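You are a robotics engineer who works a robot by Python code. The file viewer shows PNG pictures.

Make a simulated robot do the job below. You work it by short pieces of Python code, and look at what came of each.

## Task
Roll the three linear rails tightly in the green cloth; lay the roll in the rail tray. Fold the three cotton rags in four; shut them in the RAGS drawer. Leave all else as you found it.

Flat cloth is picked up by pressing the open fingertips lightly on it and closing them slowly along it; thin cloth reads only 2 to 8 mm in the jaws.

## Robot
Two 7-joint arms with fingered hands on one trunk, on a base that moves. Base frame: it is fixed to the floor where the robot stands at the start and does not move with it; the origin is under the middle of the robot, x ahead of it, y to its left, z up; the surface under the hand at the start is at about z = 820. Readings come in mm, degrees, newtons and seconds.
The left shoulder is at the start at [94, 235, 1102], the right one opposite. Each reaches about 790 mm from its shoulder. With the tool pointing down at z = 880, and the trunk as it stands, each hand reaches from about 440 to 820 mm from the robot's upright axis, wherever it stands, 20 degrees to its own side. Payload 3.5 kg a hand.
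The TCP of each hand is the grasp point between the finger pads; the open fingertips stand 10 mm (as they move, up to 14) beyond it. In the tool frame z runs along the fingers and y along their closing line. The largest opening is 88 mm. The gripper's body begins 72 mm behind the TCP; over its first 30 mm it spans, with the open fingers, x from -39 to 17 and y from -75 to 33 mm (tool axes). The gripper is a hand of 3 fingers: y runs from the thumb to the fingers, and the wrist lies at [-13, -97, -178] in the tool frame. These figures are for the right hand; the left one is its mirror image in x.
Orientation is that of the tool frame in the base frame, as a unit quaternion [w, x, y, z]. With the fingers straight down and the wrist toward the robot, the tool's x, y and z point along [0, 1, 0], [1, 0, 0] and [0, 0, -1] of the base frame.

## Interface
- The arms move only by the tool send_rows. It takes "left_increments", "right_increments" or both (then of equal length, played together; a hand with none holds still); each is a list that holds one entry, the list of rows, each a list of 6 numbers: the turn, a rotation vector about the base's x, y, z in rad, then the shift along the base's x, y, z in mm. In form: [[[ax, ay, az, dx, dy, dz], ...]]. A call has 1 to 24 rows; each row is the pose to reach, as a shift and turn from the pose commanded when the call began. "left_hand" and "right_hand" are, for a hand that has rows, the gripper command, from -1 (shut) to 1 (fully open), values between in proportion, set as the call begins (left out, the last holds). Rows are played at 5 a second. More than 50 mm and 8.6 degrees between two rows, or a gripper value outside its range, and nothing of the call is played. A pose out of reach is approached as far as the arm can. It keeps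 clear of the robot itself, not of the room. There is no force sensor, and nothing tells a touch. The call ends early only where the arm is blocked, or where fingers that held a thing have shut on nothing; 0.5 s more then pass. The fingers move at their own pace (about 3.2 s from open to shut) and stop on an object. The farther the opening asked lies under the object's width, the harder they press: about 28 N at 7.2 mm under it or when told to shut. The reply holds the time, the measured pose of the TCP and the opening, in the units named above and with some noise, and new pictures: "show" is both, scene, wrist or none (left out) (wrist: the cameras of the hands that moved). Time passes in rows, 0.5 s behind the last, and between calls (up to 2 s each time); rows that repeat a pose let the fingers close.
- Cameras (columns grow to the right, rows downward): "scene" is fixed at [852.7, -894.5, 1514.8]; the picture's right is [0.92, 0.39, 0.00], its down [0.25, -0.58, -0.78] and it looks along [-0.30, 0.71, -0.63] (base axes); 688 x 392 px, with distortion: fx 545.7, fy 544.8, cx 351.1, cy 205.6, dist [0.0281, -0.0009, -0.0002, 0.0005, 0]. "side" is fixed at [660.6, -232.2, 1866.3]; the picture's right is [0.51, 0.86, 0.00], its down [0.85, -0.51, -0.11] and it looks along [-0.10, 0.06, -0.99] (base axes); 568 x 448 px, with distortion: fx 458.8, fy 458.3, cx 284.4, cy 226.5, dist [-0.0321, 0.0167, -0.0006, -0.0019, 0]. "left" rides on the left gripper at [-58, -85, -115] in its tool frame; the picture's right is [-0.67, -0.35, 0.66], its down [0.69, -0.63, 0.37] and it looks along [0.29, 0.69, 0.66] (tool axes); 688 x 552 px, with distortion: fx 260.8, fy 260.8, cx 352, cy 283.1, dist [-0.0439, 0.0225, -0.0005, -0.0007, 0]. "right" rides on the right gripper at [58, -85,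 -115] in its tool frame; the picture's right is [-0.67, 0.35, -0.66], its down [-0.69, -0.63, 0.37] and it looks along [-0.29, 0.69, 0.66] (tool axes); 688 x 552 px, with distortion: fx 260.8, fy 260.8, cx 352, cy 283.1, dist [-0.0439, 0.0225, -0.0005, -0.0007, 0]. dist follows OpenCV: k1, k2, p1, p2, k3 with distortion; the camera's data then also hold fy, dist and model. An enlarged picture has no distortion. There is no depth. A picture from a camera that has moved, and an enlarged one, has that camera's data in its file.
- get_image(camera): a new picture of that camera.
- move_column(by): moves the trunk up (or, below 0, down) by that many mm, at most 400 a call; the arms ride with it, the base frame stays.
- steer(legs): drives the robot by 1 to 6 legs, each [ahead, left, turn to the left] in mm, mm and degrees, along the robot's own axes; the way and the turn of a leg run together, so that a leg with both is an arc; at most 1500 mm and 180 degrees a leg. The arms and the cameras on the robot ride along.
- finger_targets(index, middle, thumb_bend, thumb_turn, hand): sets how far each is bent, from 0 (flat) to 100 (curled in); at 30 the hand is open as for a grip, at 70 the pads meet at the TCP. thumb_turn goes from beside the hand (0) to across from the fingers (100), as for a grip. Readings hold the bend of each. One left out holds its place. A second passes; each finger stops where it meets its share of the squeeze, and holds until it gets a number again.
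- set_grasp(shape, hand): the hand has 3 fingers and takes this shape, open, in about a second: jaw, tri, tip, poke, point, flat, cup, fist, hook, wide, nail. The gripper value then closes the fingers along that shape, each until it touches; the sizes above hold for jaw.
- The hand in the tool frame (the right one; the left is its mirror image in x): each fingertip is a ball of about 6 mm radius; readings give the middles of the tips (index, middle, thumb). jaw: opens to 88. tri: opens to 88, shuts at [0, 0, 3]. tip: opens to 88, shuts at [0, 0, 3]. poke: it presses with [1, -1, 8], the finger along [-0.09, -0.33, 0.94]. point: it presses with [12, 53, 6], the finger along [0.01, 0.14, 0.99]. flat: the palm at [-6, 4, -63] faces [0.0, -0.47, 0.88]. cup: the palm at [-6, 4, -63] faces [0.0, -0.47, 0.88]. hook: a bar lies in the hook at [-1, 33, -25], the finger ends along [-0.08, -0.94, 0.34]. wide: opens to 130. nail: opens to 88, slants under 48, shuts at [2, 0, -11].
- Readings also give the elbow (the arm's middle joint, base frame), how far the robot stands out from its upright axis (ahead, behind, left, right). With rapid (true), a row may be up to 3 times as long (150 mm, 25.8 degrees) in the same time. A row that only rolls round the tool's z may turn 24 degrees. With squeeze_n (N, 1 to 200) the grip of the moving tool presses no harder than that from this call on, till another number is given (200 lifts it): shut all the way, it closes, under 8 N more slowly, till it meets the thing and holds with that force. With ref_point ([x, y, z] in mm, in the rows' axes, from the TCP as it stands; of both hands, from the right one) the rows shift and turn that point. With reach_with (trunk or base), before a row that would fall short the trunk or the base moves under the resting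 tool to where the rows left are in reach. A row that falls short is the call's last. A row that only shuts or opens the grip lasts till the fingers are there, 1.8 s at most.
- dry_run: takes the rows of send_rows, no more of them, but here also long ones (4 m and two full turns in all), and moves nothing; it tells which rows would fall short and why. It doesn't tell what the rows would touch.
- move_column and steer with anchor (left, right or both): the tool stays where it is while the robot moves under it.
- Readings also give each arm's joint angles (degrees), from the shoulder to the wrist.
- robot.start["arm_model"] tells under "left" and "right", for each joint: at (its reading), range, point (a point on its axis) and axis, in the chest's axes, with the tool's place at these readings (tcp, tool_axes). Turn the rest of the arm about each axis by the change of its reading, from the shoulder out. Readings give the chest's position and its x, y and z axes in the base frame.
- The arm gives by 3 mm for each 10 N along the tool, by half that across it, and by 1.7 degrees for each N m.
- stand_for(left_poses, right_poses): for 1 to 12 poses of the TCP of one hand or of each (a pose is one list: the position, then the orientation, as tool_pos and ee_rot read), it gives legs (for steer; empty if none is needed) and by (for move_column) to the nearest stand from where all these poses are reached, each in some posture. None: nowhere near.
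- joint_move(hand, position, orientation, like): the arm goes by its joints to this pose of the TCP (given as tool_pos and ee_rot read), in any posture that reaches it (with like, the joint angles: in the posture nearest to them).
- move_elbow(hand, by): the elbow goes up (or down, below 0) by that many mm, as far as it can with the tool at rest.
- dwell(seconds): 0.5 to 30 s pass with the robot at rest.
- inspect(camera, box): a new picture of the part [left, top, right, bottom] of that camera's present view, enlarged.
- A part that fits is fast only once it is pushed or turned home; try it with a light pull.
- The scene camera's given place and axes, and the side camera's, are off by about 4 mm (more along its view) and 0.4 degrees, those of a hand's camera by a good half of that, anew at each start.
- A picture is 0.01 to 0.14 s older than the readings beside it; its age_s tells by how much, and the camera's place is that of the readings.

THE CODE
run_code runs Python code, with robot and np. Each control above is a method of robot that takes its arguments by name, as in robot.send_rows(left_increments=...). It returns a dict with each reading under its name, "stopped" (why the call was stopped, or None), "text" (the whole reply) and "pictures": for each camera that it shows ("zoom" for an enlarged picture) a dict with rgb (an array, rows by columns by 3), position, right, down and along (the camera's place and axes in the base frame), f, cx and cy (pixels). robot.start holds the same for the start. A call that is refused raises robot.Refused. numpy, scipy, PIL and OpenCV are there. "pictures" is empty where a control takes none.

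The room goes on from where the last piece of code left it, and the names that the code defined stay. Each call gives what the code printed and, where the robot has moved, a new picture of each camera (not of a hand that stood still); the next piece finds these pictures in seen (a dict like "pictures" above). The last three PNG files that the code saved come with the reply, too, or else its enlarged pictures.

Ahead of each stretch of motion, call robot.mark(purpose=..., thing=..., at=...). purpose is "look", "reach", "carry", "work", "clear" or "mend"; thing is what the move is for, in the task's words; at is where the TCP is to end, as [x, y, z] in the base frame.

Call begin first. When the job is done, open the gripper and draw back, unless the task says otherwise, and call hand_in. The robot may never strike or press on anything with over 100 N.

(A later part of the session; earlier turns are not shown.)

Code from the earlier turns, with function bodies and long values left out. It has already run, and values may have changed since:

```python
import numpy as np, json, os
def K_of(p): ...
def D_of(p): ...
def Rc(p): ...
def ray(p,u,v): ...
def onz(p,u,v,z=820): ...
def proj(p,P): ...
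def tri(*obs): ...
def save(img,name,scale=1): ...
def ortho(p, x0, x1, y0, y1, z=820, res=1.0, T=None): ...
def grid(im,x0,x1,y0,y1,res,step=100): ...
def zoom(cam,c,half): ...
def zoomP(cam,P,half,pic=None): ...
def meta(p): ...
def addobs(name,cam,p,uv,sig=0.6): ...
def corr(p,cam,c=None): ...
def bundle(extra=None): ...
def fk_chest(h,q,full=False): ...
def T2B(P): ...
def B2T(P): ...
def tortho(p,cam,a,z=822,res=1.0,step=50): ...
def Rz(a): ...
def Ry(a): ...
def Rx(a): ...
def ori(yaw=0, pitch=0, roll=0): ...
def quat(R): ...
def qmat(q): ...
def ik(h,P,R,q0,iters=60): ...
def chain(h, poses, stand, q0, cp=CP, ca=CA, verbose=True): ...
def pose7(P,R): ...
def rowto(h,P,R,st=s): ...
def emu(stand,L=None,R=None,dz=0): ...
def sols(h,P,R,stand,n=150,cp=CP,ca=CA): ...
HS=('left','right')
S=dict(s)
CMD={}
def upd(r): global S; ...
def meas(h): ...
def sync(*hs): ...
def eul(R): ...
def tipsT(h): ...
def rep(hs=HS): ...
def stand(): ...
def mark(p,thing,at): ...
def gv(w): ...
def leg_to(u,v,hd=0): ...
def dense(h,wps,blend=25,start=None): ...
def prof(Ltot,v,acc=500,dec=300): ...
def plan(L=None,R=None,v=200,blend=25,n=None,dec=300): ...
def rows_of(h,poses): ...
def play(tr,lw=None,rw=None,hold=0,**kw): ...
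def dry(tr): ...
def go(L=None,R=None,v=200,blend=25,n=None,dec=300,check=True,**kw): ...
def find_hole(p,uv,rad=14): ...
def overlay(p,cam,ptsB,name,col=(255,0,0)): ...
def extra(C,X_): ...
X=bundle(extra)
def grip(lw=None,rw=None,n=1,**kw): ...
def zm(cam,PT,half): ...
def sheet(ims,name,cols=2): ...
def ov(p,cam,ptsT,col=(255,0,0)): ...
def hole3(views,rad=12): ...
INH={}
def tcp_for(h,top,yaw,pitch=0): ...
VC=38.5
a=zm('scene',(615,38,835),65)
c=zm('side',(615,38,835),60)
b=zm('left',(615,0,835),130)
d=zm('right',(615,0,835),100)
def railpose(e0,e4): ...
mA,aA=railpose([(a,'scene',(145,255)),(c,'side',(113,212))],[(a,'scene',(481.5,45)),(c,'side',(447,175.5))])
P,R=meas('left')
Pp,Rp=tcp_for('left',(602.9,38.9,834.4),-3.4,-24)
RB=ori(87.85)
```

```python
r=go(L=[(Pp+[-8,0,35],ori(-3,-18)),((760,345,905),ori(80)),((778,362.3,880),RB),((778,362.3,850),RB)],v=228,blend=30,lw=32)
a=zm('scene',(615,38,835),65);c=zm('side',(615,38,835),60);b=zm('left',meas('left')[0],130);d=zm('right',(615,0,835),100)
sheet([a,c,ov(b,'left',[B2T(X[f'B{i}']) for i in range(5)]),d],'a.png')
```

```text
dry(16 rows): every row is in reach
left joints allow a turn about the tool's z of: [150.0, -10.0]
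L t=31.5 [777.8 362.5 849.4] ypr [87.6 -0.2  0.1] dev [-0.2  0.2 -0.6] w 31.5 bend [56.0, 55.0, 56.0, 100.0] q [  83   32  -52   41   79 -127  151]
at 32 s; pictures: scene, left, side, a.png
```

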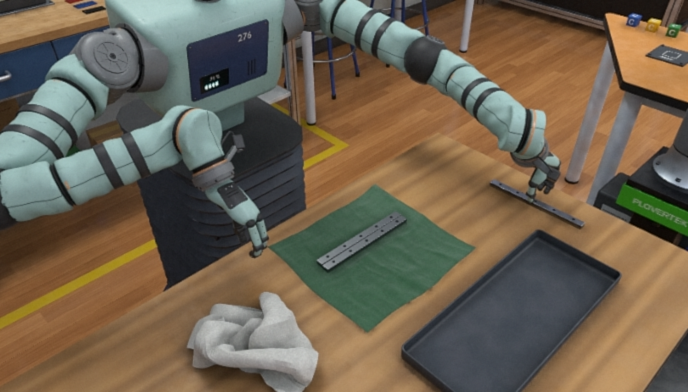

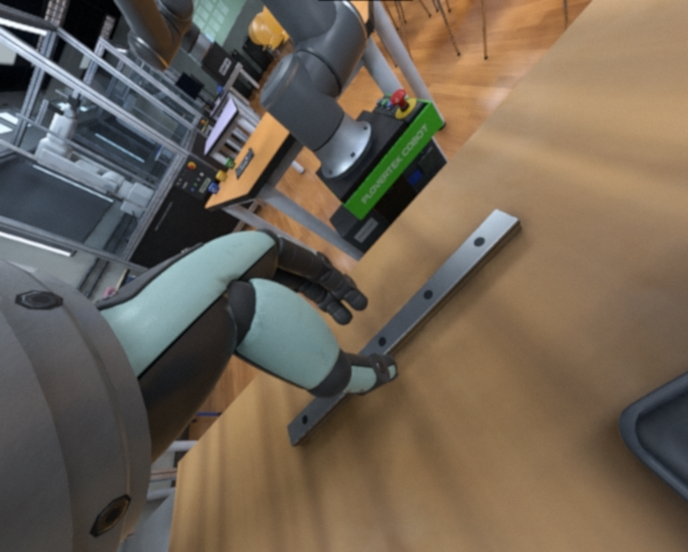

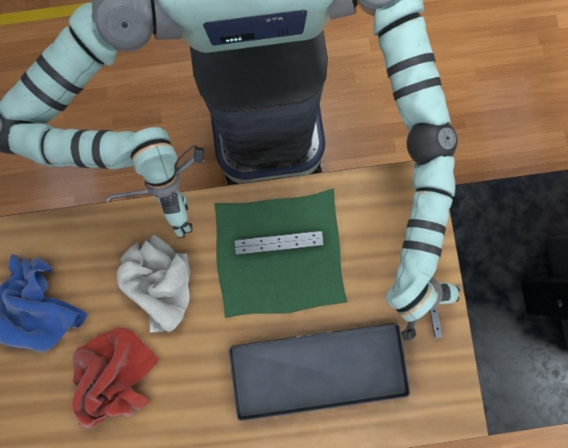

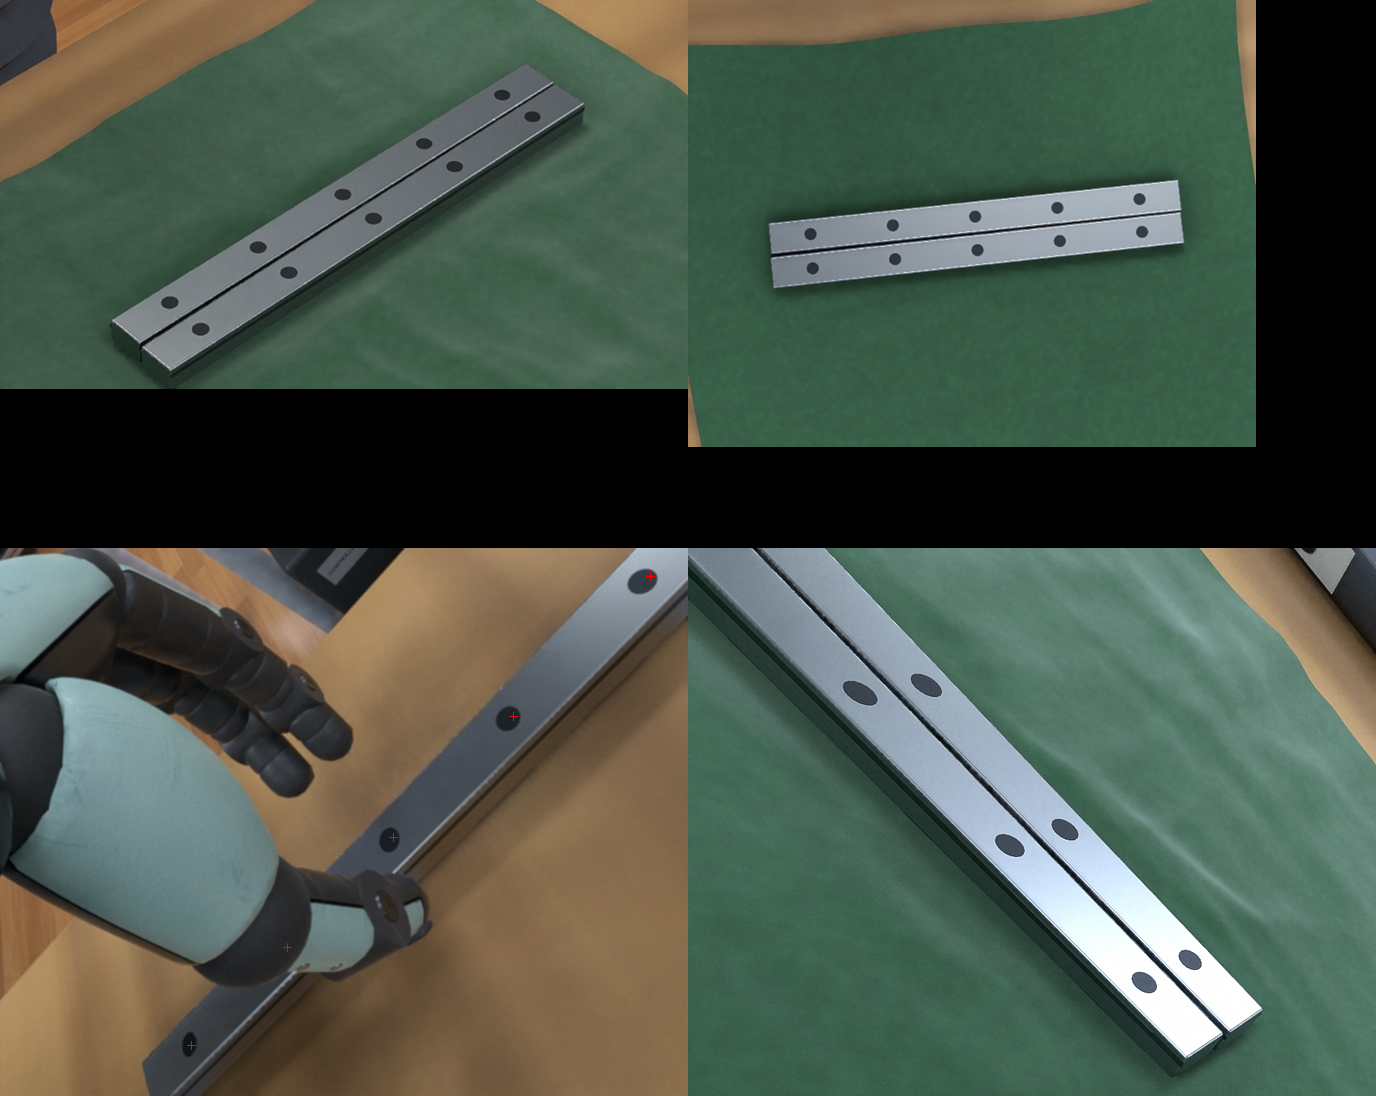

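```python
mC,aC=railpose([(a,'scene',(200.5,329)),(c,'side',(124.5,268))],[(a,'scene',(532,117)),(c,'side',(454,232))])
mA,aA=railpose([(a,'scene',(170,302)),(c,'side',(122.5,234))],[(a,'scene',(502,95)),(c,'side',(451.5,199))])
BC=(mC+mA)/2;BY=np.degrees(np.arctan2(-(aC+aA)[0],(aC+aA)[1]));print(BC,BY)
mark('reach','linear rail (far)',(778.3,363,830.9))
r=go(L=[((778.3,363,830.9),RB)],v=60)
r=grip(lw=0)
mark('carry','linear rail onto the green cloth',BC+[0,0,25])
r=go(L=[((778.3,363,866),RB),((700,300,880),ori(62)),(BC+[0,10,45],ori(BY+2)),(BC+[0,0,24],ori(BY))],v=200,blend=30,dec=200)
a=zm('scene',(615,38,845),65);c=zm('side',(615,38,845),60);b=zm('left',meas('left')[0],130);d=zm('right',(615,0,840),100)
sheet([a,c,b,d],'a.png')
```

```text
[623.822 -41.075 831.362] [0. 0.] [628.113 118.859 831.529] [0. 0.] yaw -1.54 mid [625.968  38.892 831.446]
[607.278 -40.044 831.298] [0. 0.] [612.175 119.971 831.497] [0. 0.] yaw -1.75 mid [609.727  39.964 831.398]
[617.847  39.428 831.422] -1.6450046237638007
dry(3 rows): every row is in reach
left joints allow a turn about the tool's z of: [150.0, 0.0]
L t=32.6 [778.3 363.4 830.2] ypr [87.6 -0.1  0.1] dev [-0.   0.4 -0.7] w 31.5 bend [56.0, 55.0, 56.0, 100.0] q [  82   31  -53   38   76 -123  149]
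left joints allow a turn about the tool's z of: [150.0, 0.0]
L t=34.6 [778.4 363.1 830.3] ypr [87.6 -0.1  0.1] dev [ 0.1  0.1 -0.6] w 7.7 bend [68.0, 67.0, 65.0, 100.0] q [  82   31  -53   38   76 -123  149]
dry(17 rows): every row is in reach
left joints allow a turn about the tool's z of: [190.0, -40.0]
L t=39.0 [617.8  40.1 854.8] ypr [-1.5  0.4  0.1] dev [-0.   0.7 -0.6] w 7.3 bend [69.0, 68.0, 64.0, 100.0] q [  74   27  -59  104   72 -119  118]
at 39 s; pictures: scene, left, side, a.png
```

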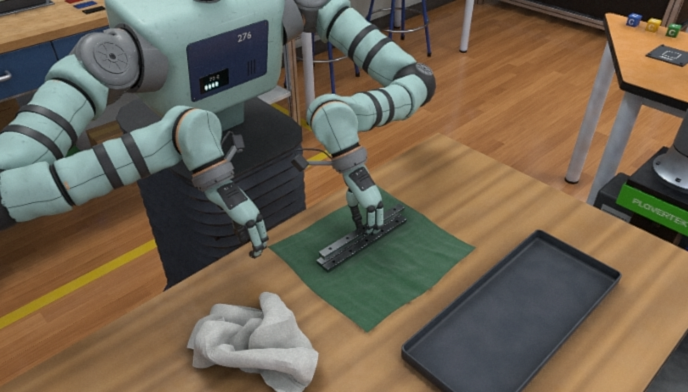

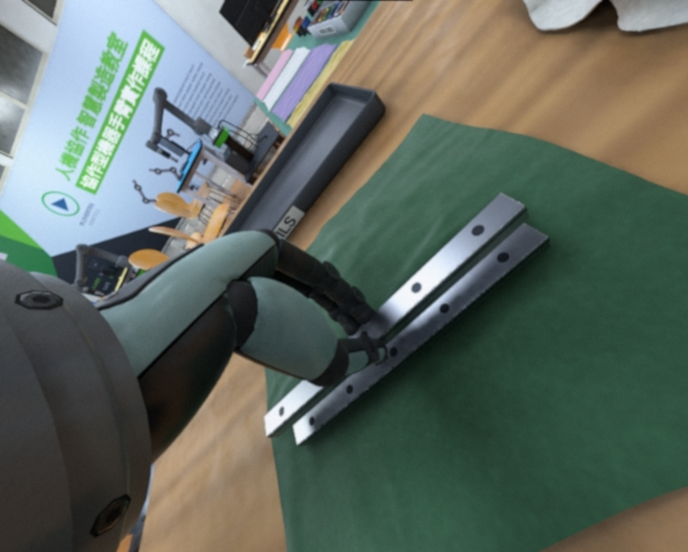

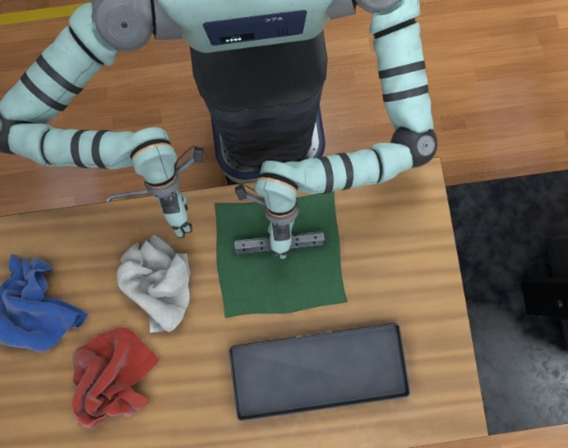

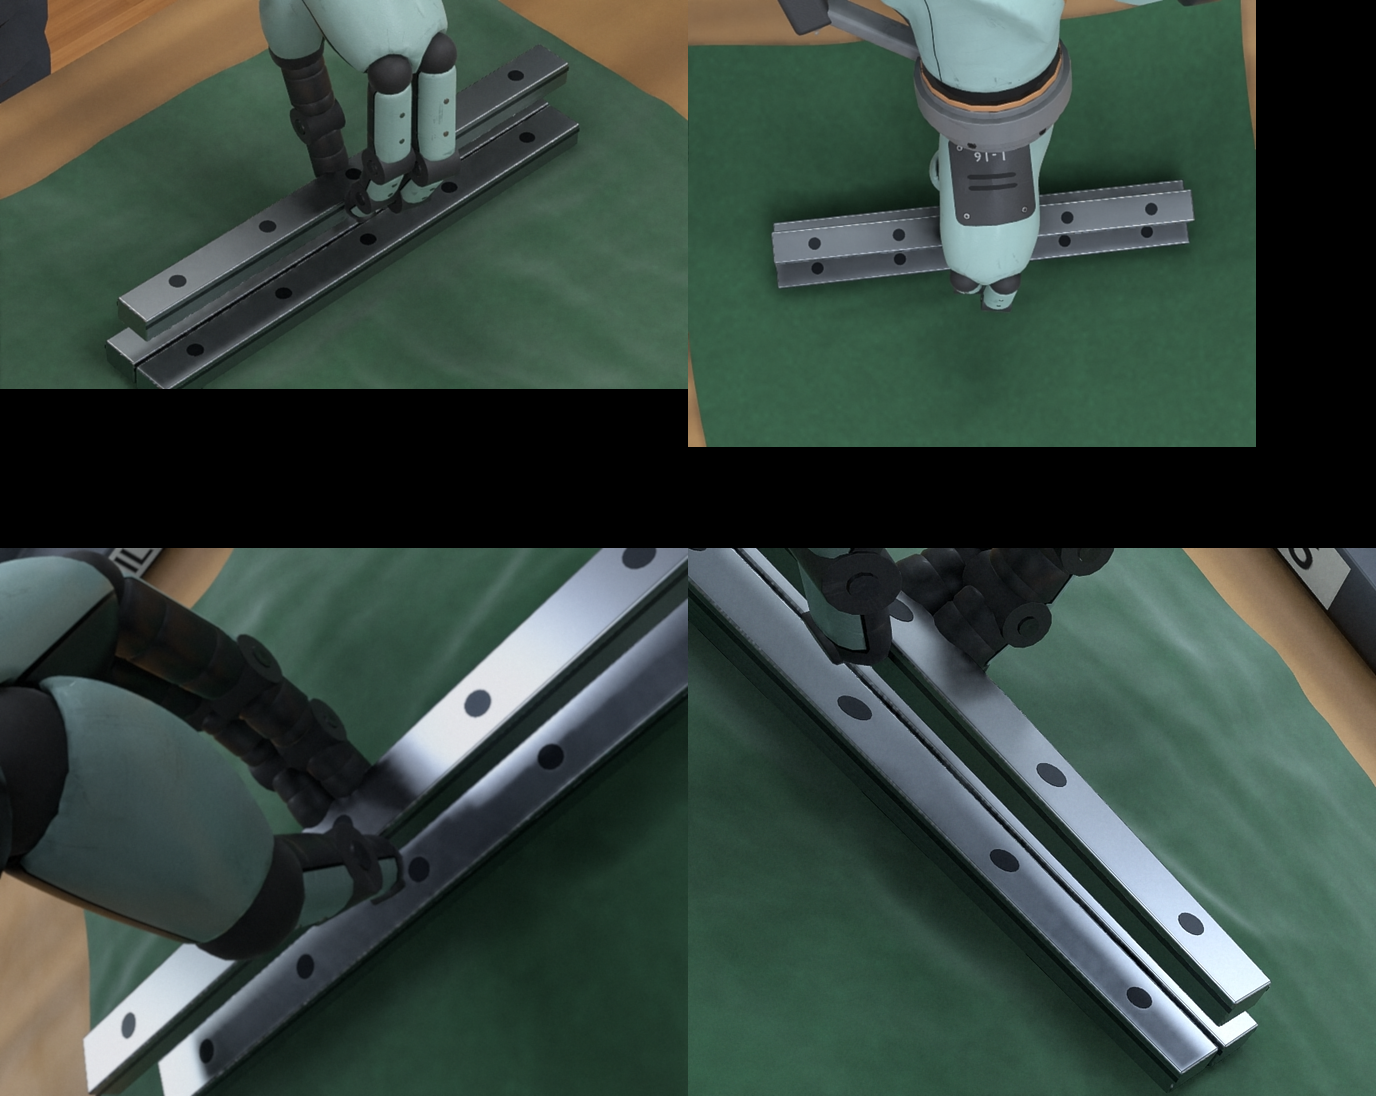

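```python
mB,aB=railpose([(a,'scene',(178,281)),(c,'side',(126.5,243.5))],[(a,'scene',(515.5,75.5)),(c,'side',(463,209))])
P,R=meas('left');INH['left']=(R.T@(mB-P),R.T@aB);print(INH['left'])
Pp,Rp=tcp_for('left',BC+[0,-0.6,10.2],BY);print(Pp,eul(Rp))
mark('carry','linear rail onto the green cloth',Pp)
r=go(L=[(Pp,Rp)],v=40)
r=grip(lw=24)
save(tortho(robot.get_image(camera='side')['pictures']['side'],'side',(450,850,-200,280),res=0.5),'o.png')
```

```text
[613.75  -39.027 854.859] [0.1 0.1] [619.139 120.907 854.279] [0. 0.] yaw -1.93 mid [616.445  40.94  854.569]
(array([ 0.783, -1.411,  0.241]), array([1.   , 0.008, 0.005]))
[619.242  38.015 841.859] [-1.169 -0.001  0.294]
dry(3 rows): every row is in reach
left joints allow a turn about the tool's z of: [180.0, -30.0]
L t=40.0 [619.1  38.5 841.8] ypr [-1.  -0.1  0.5] dev [-0.2  0.5 -0.1] w 6.3 bend [67.0, 70.0, 65.0, 99.0] q [  73   26  -60  103   70 -118  117]
left joints allow a turn about the tool's z of: [180.0, -30.0]
L t=41.4 [619.3  38.7 841.2] ypr [-1.  -0.1  0.5] dev [ 0.1  0.7 -0.7] w 23.8 bend [59.0, 60.0, 59.0, 100.0] q [  73   26  -60  103   70 -118  117]
at 41 s; pictures: scene, left, side, o.png
```

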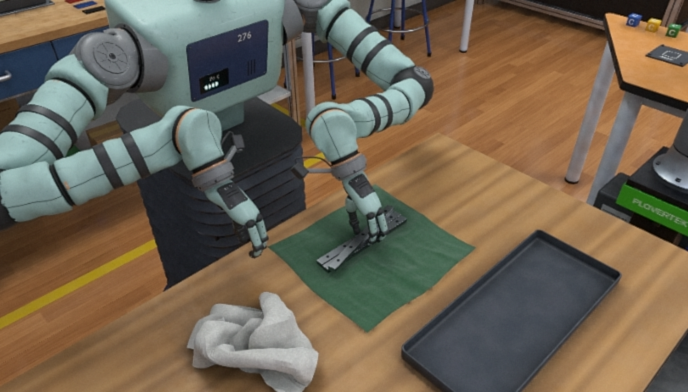

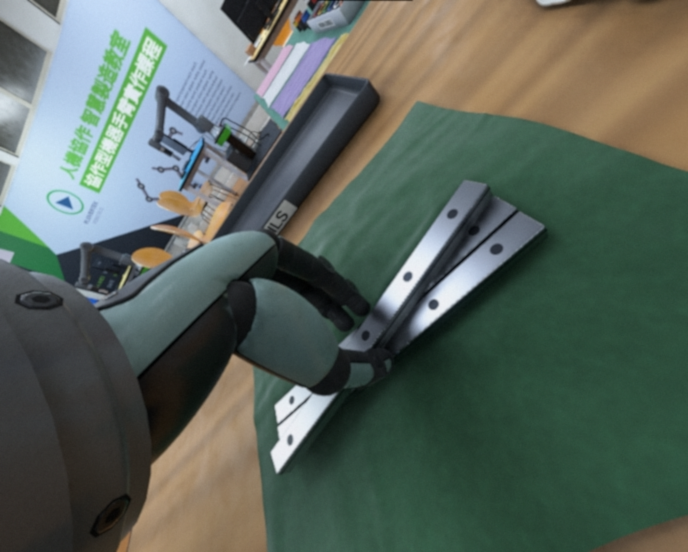

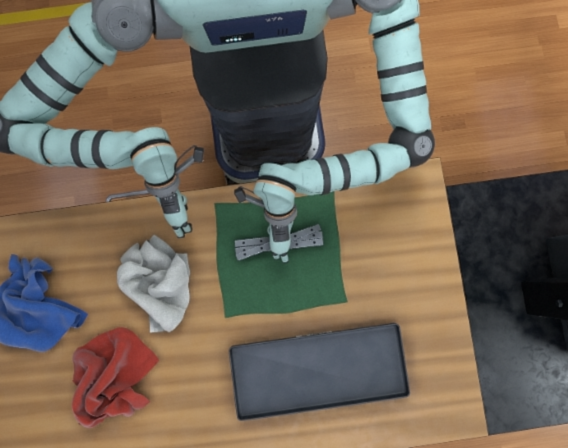

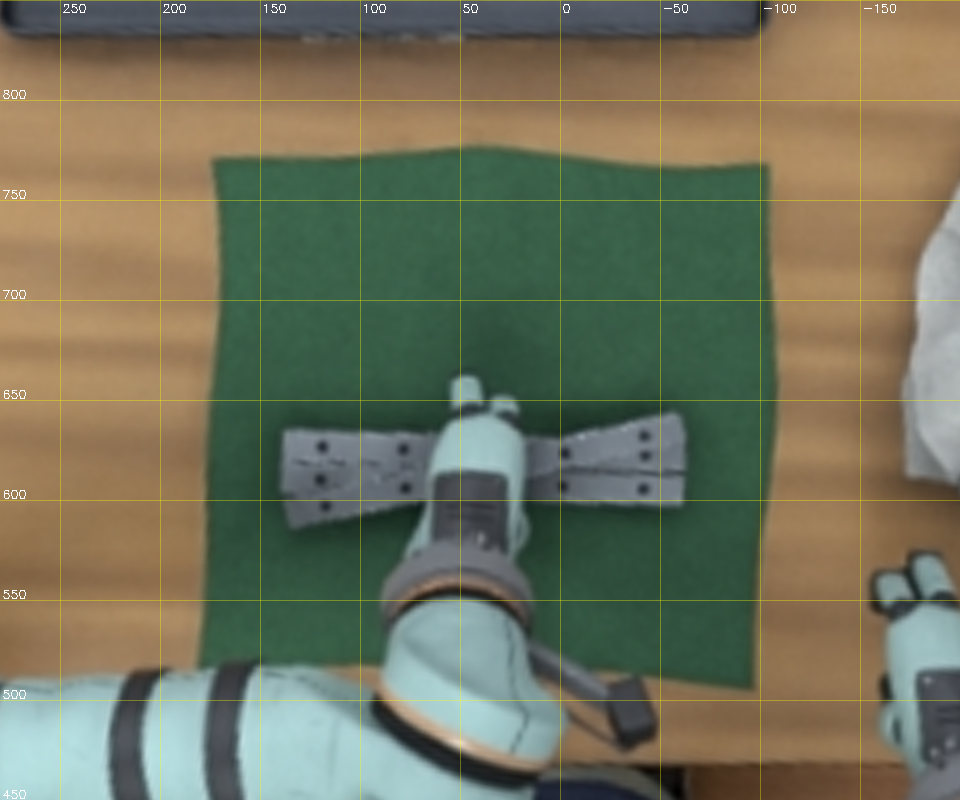

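```python
a=zm('scene',(615,38,840),65);c=zm('side',(615,38,840),60)
sheet([a,c],'a.png')
```

```text
at 41 s; pictures: a.png
```

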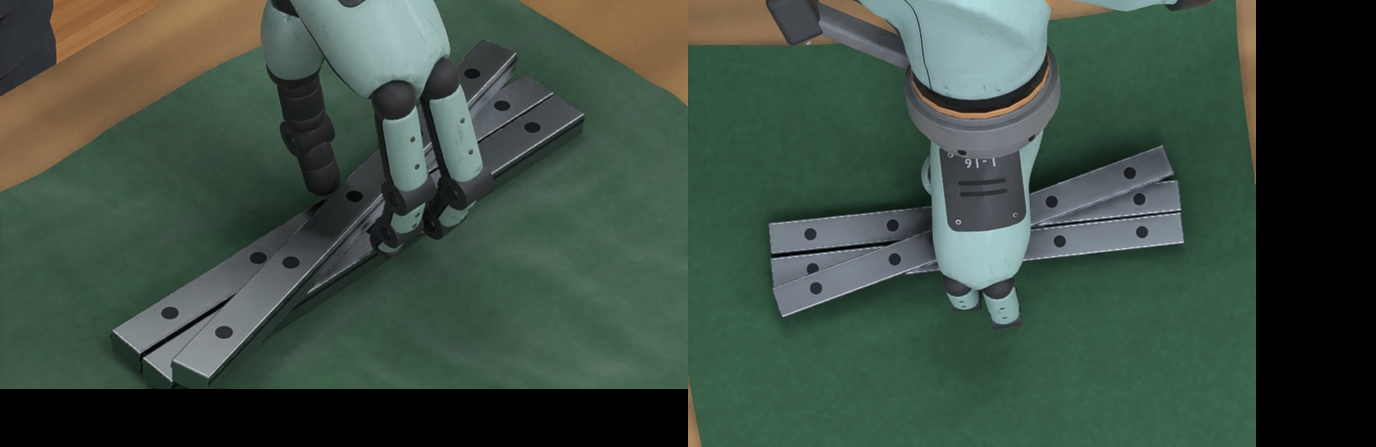

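```python
mB,aB=railpose([(a,'scene',(224,332)),(c,'side',(128,288.5))],[(a,'scene',(472,73.5)),(c,'side',(442,173))])
yB=np.degrees(np.arctan2(-aB[0],aB[1]))
mark('mend','top linear rail',BC+[0,0,10.5])
r=go(L=[((mB[0]+0.8,mB[1]-1,841.6),ori(yB))],v=100)
r=grip(lw=11)
print(S['left_fingertips'])
r=go(L=[((mB[0]+0.8,mB[1]-1,843.6),ori(yB-1)),((BC[0]+0.8,BC[1]-1,843.6),ori(BY+1)),((BC[0]+0.8,BC[1]-1,841.7),ori(BY))],v=80,blend=3)
a=zm('scene',(615,38,840),65);c=zm('side',(615,38,840),60)
sheet([a,c],'a.png')
```

```text
[634.167 -39.925 841.273] [0. 0.] [599.89  116.487 841.353] [0. 0.] yaw 12.36 mid [617.028  38.281 841.313]
dry(5 rows): every row is in reach
left joints allow a turn about the tool's z of: [190.0, -20.0]
L t=42.9 [617.5  38.  841. ] ypr [12.4 -0.   0.4] dev [-0.3  0.8 -0.6] w 24.1 bend [59.0, 59.0, 59.0, 100.0] q [  74   22  -60   99   76 -131  136]
left joints allow a turn about the tool's z of: [190.0, -20.0]
L t=44.2 [618.   37.9 841. ] ypr [12.4 -0.   0.4] dev [ 0.2  0.6 -0.6] w 11.9 bend [67.0, 66.0, 64.0, 100.0] q [  74   22  -60   99   76 -131  136]
[[-3.3, 10.6, 3.5], [8.6, 10.7, 2.1], [0.0, -12.1, 1.9]]
dry(6 rows): every row is in reach
left joints allow a turn about the tool's z of: [180.0, -30.0]
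L t=45.9 [618.5  39.2 841.6] ypr [-1.5  0.4  0.1] dev [-0.1  0.8 -0.1] w 12.6 bend [66.0, 66.0, 63.0, 100.0] q [  73   26  -59  103   69 -117  116]
at 46 s; pictures: scene, left, side, a.png
```

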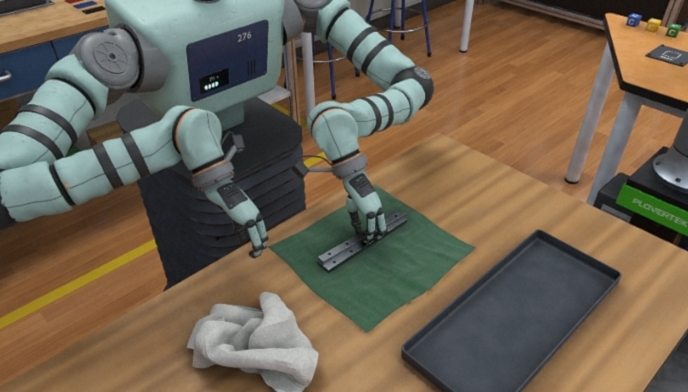

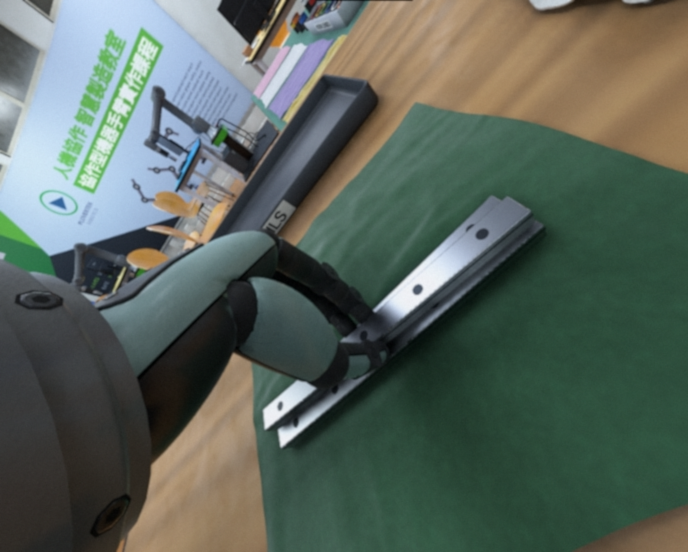

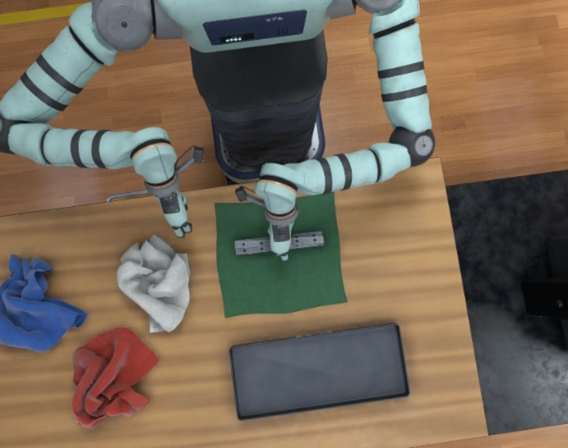

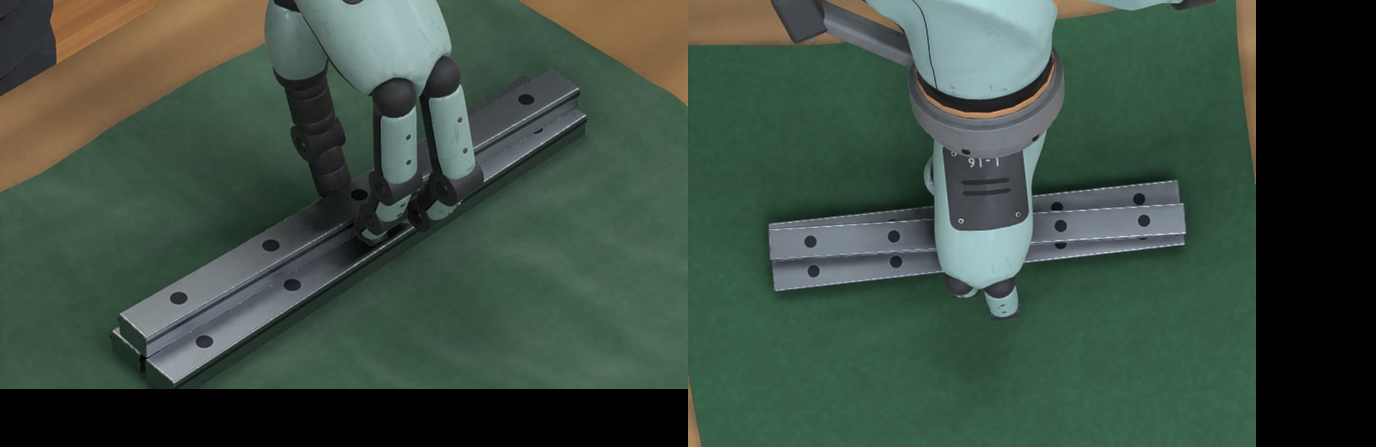

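```python
mB,aB=railpose([(a,'scene',(179,298)),(c,'side',(122.5,241.5))],[(a,'scene',(526,99.5)),(c,'side',(456,220.5))])
yB=np.degrees(np.arctan2(-aB[0],aB[1]))
P,R=CMD['left']
r=go(L=[(P+[618.4-mB[0],0,0.3],Rz(BY-yB)@R)],v=60)
r=grip(lw=25)
a=zm('scene',(615,38,840),65);c=zm('side',(615,38,840),60)
sheet([a,c],'a.png')
```

```text
[611.738 -39.72  841.139] [0. 0.] [623.49  119.881 841.333] [0. 0.] yaw -4.21 mid [617.614  40.081 841.236]
dry(2 rows): every row is in reach
left joints allow a turn about the tool's z of: [180.0, -30.0]
L t=46.8 [619.6  38.9 841.9] ypr [ 0.9  0.2 -0. ] dev [ 0.2  0.5 -0.1] w 11.2 bend [66.0, 65.0, 64.0, 100.0] q [  73   25  -59  102   70 -119  119]
left joints allow a turn about the tool's z of: [180.0, -30.0]
L t=48.0 [619.7  38.8 841.8] ypr [ 0.9  0.2 -0. ] dev [ 0.2  0.4 -0.2] w 23.1 bend [58.0, 59.0, 60.0, 100.0] q [  73   25  -59  102   70 -119  119]
at 48 s; pictures: scene, left, side, a.png
```

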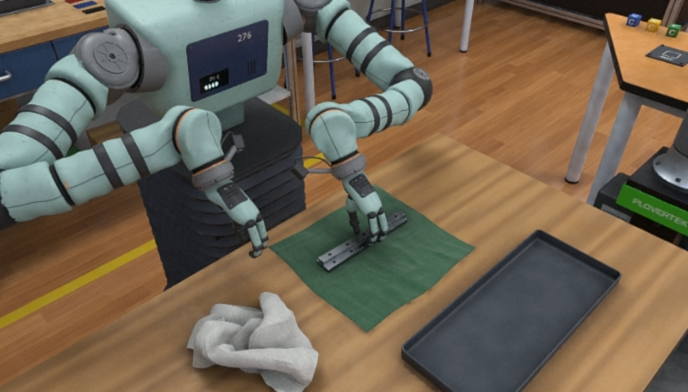

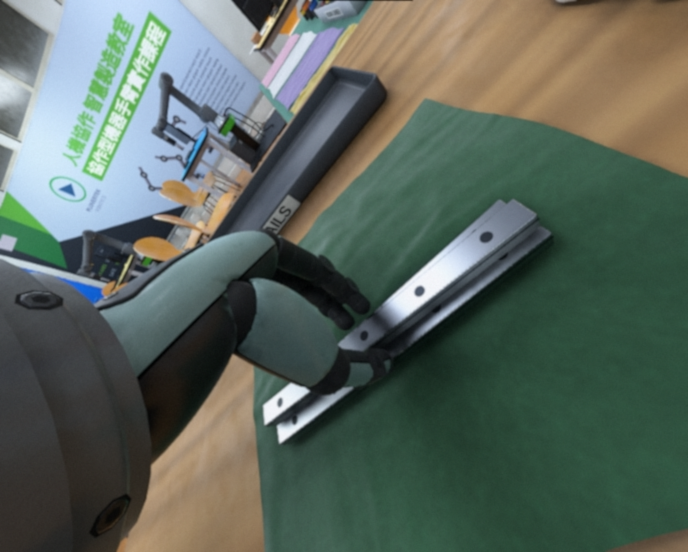

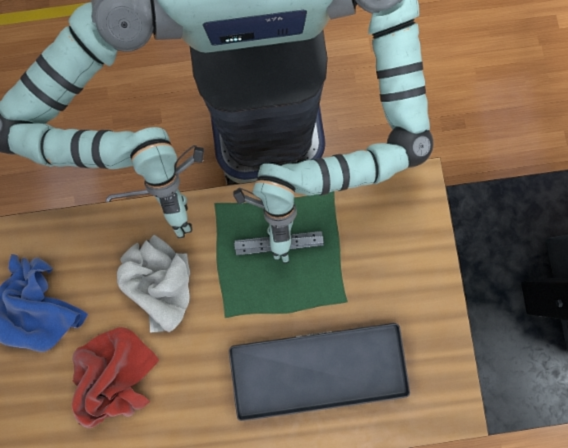

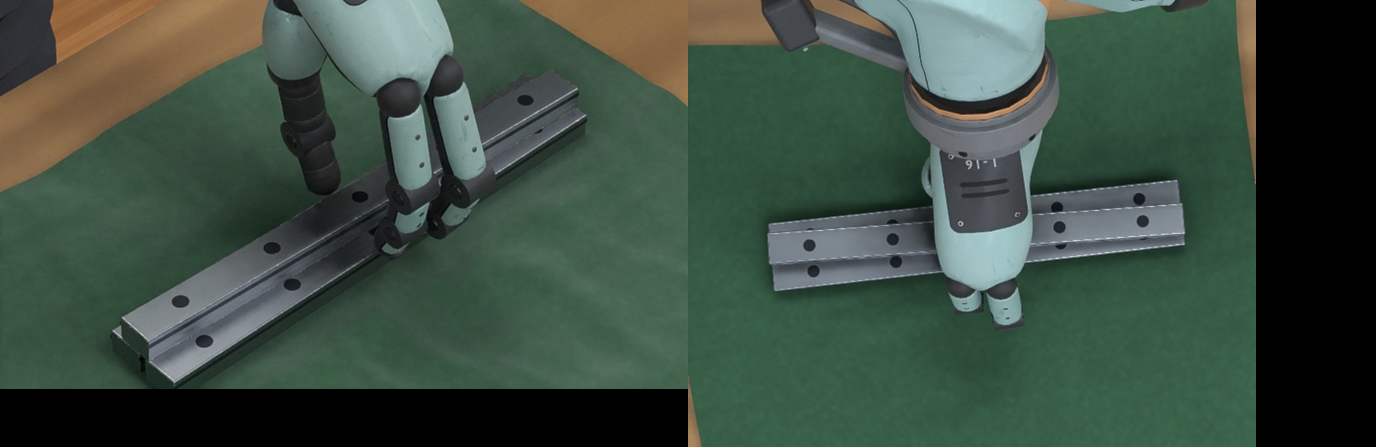

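```python
mark('reach','near edge of the green cloth',(543,140,828.6))
PL=np.array([543.5,140,828.6]);PR=np.array([538.5,-60,828.4])
r=go(L=[(CMD['left'][0]+[0,0,22],ori(0)),(PL+[0,0,28],ori(-1)),(PL,ori(-1))],R=[(PR+[0,0,30],ori(-1)),(PR,ori(-1))],v=170,blend=18,dec=130,lw=32,rw=32)
for h in HS: print(tipsT(h))
a=zm('left',meas('left')[0],100);b=zm('right',meas('right')[0],100)
sheet([a,b],'a.png')
```

```text
dry(10 rows): every row is in reach
left joints allow a turn about the tool's z of: [320.0, -20.0]
right joints allow a turn about the tool's z of: [20.0, -330.0]
L t=50.4 [542.6 141.6 830.5] ypr [-1.  -0.1  0.1] dev [-0.9  1.6  1.9] w 32.2 bend [56.0, 55.0, 56.0, 100.0] q [  61   44  -58  130   71 -123  124]
R t=50.4 [538.3 -60.6 830.3] ypr [-1.  -0.1 -0.1] dev [-0.2 -0.6  1.9] w 32.9 bend [56.0, 56.0, 55.0, 100.0] q [  60   50  -58  133   71 -121  126]
[[564.825 136.23  827.216]
 [565.282 150.323 827.34 ]
 [519.93  142.446 827.976]]
[[560.822 -55.956 827.432]
 [560.566 -70.054 827.247]
 [516.127 -60.743 827.863]]
at 50 s; pictures: scene, right, left, side, a.png
```

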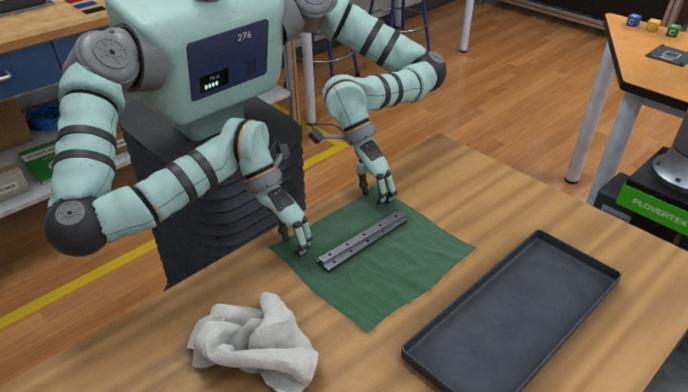

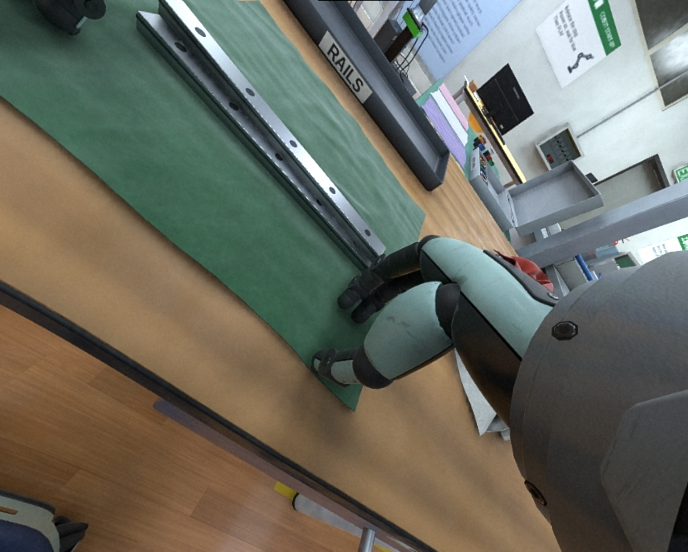

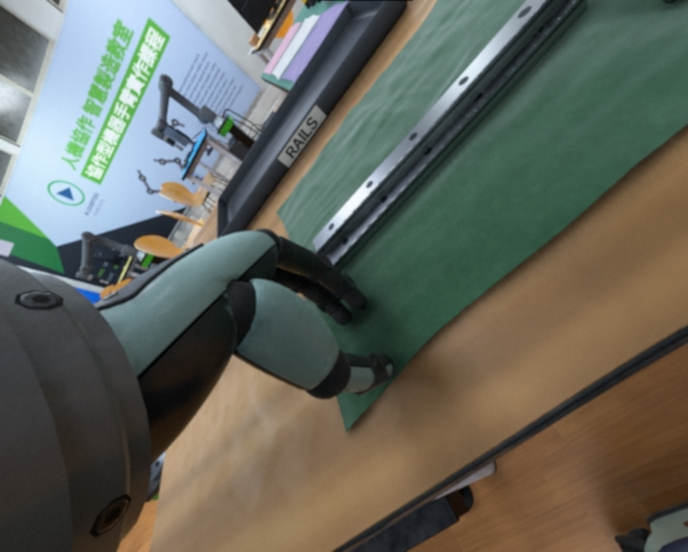

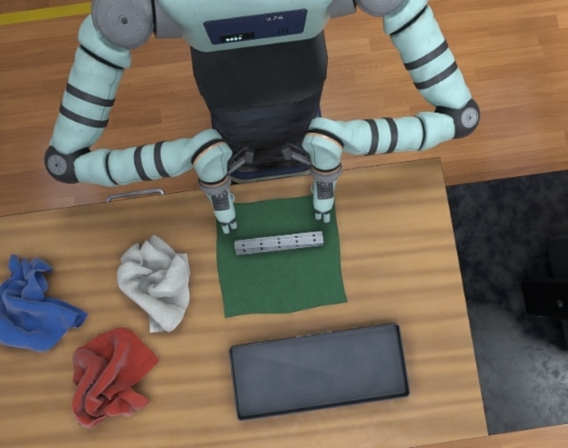

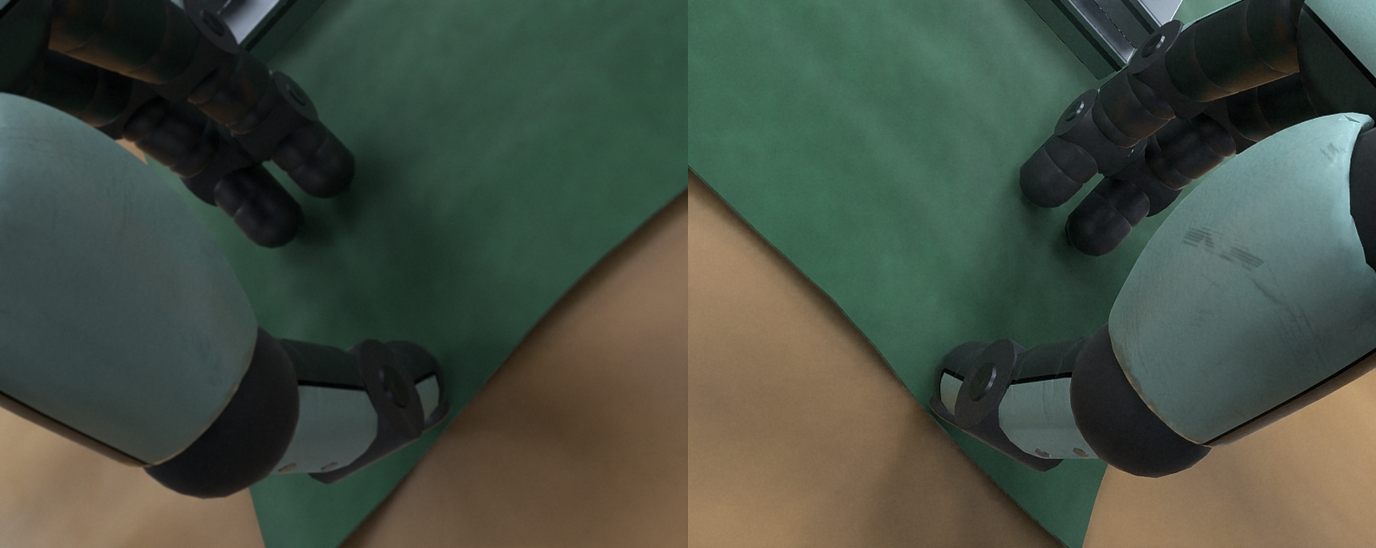

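```python
def pinch(moves,n=6,hold=3,**kw):
    tr={h:[(CMD[h][0]+np.array(d,float)*k/n,CMD[h][1]) for k in range(1,n+1)] for h,d in moves.items()}
    return play(tr,lw=0 if 'left' in moves else None,rw=0 if 'right' in moves else None,hold=hold,**kw)
mark('work','green cloth',(558,140,828.6))
r=pinch({'left':(15,0,-0.3),'right':(15,0,-0.3)})
for h in HS: print(tipsT(h))
a=zm('left',meas('left')[0],100);b=zm('right',meas('right')[0],100);c=zm('scene',(560,40,830),90)
sheet([a,b,c],'a.png')
```

```text
left joints allow a turn about the tool's z of: [320.0, -30.0]
right joints allow a turn about the tool's z of: [20.0, -320.0]
L t=52.7 [558.2 141.2 831.4] ypr [-1.  -0.1 -0.1] dev [-0.3  1.2  3.1] w 0.0 bend [70.0, 71.0, 70.0, 100.0] q [  61   44  -57  127   70 -120  120]
R t=52.7 [552.8 -59.9 831.7] ypr [-1.   0.1  0.1] dev [-0.7  0.1  3.6] w 0.0 bend [70.0, 71.0, 32.0, 100.0] q [  60   49  -57  130   71 -118  122]
[[560.817 134.827 828.311]
 [558.006 150.68  827.589]
 [549.031 141.243 828.685]]
[[554.186 -55.069 829.103]
 [552.624 -69.241 827.09 ]
 [545.171 -61.205 827.811]]
at 53 s; pictures: scene, right, left, side, a.png
```

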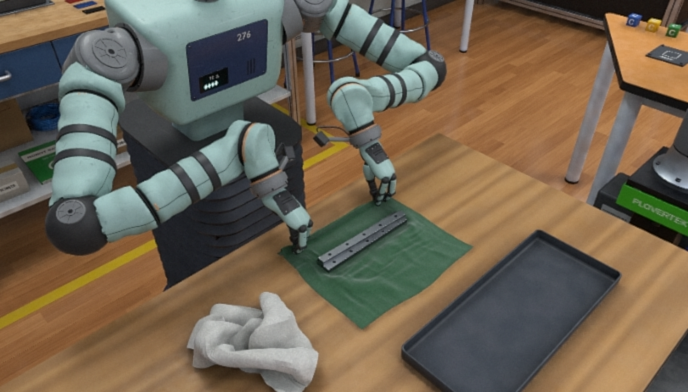

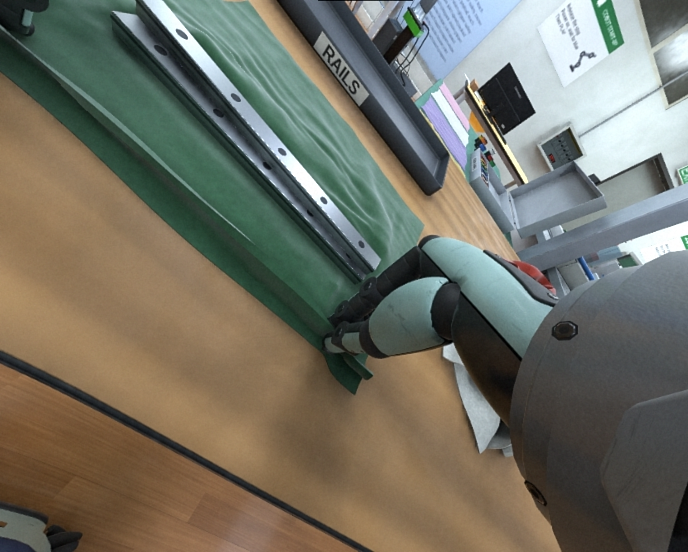

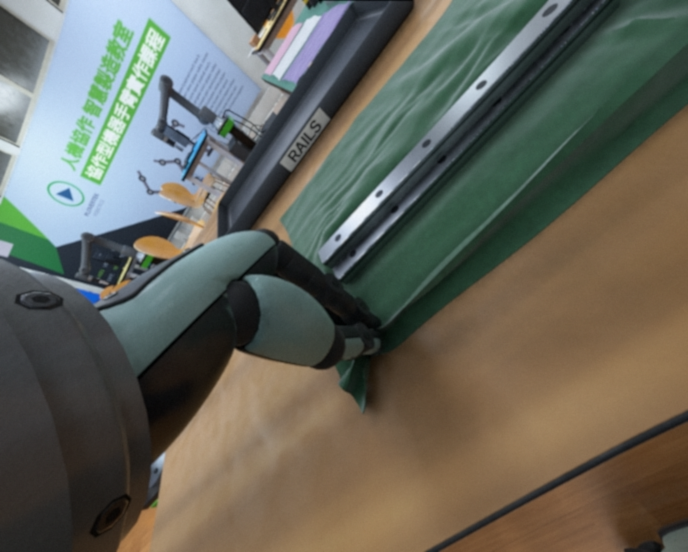

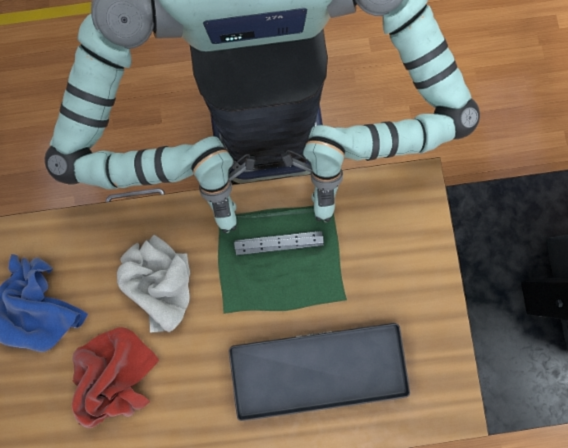

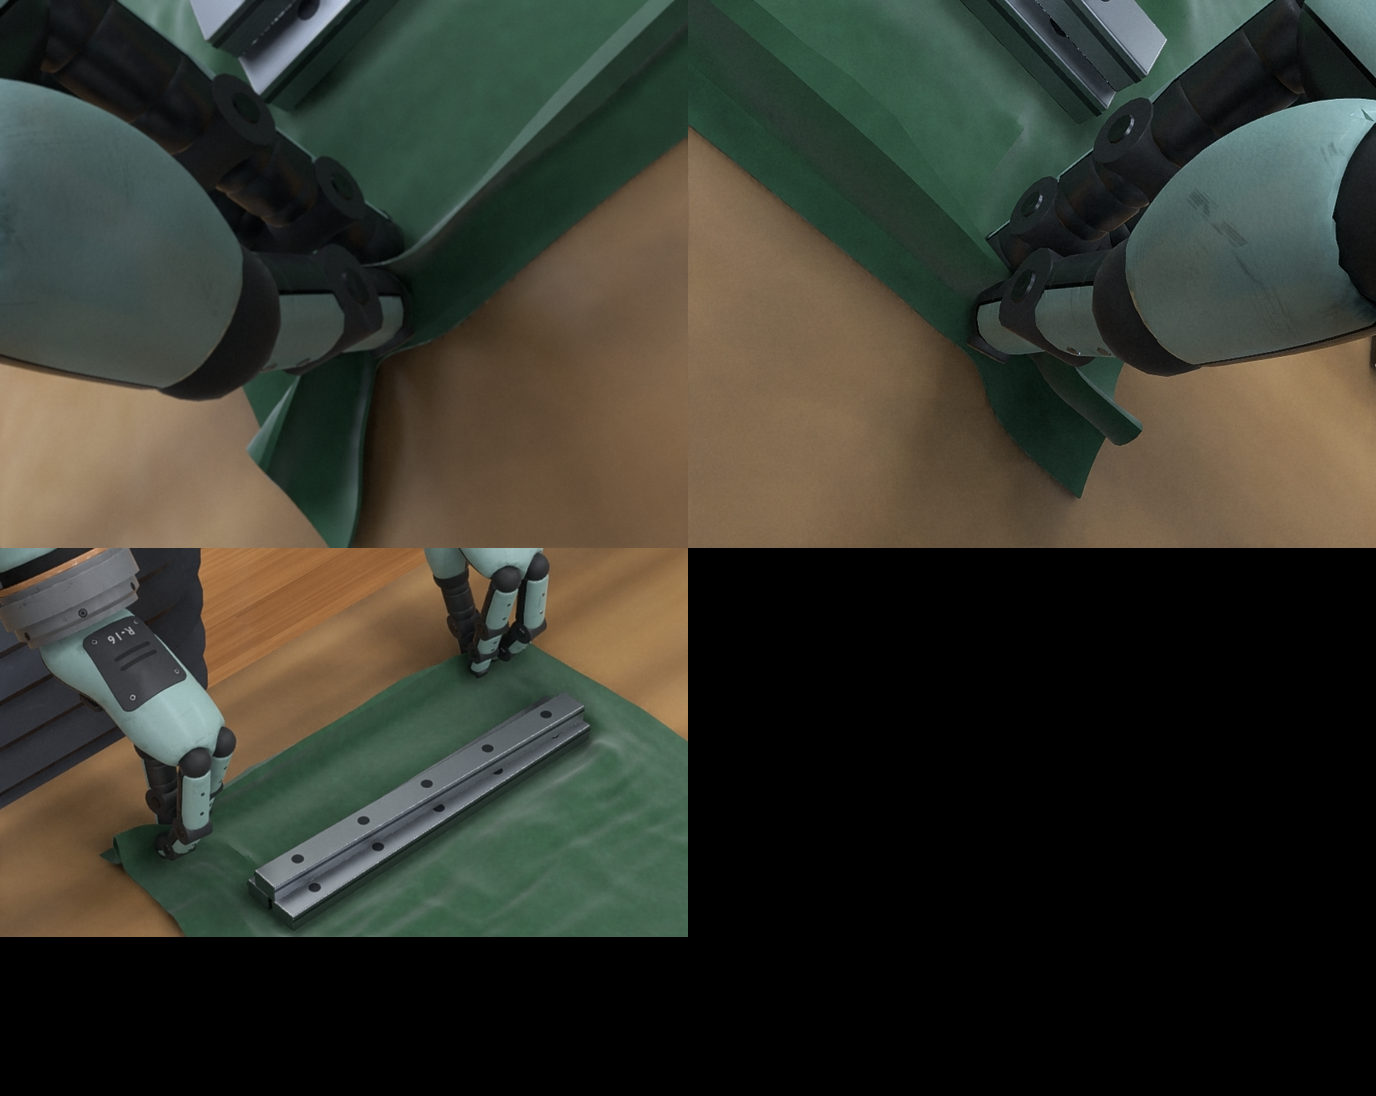

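```python
def top(a=(450,850,-200,280),res=0.5,z=822,name='o.png',cam='side'):
    c=np.array([(a[0]+a[1])/2,(a[2]+a[3])/2,z]);p=robot.get_image(camera=cam)['pictures'][cam]
    uv=proj(corr(p,cam),T2B([[x,y,z] for x in a[:2] for y in a[2:]]));H,W=p['rgb'].shape[:2]
    b=[int(max(0,uv[:,0].min()-2)),int(max(0,uv[:,1].min()-2)),int(min(W,uv[:,0].max()+2)),int(min(H,uv[:,1].max()+2))]
    zz=robot.inspect(camera=cam,box=b)['pictures']['zoom'];im=tortho(zz,cam,a,z=z,res=res)
    if name: save(im,name)
    return im
a=zm('scene',(615,38,840),65);c=zm('side',(615,38,840),60)
mB,aB=railpose([(a,'scene',(180,301)),(c,'side',(121.5,245))],[(a,'scene',(525,100)),(c,'side',(455,221))])
sheet([a,c],'a.png');top()
```

```text
[613.325 -40.476 841.369] [0. 0.] [623.794 119.251 841.475] [0. 0.] yaw -3.75 mid [618.56   39.388 841.422]
at 55 s; pictures: a.png, o.png
```

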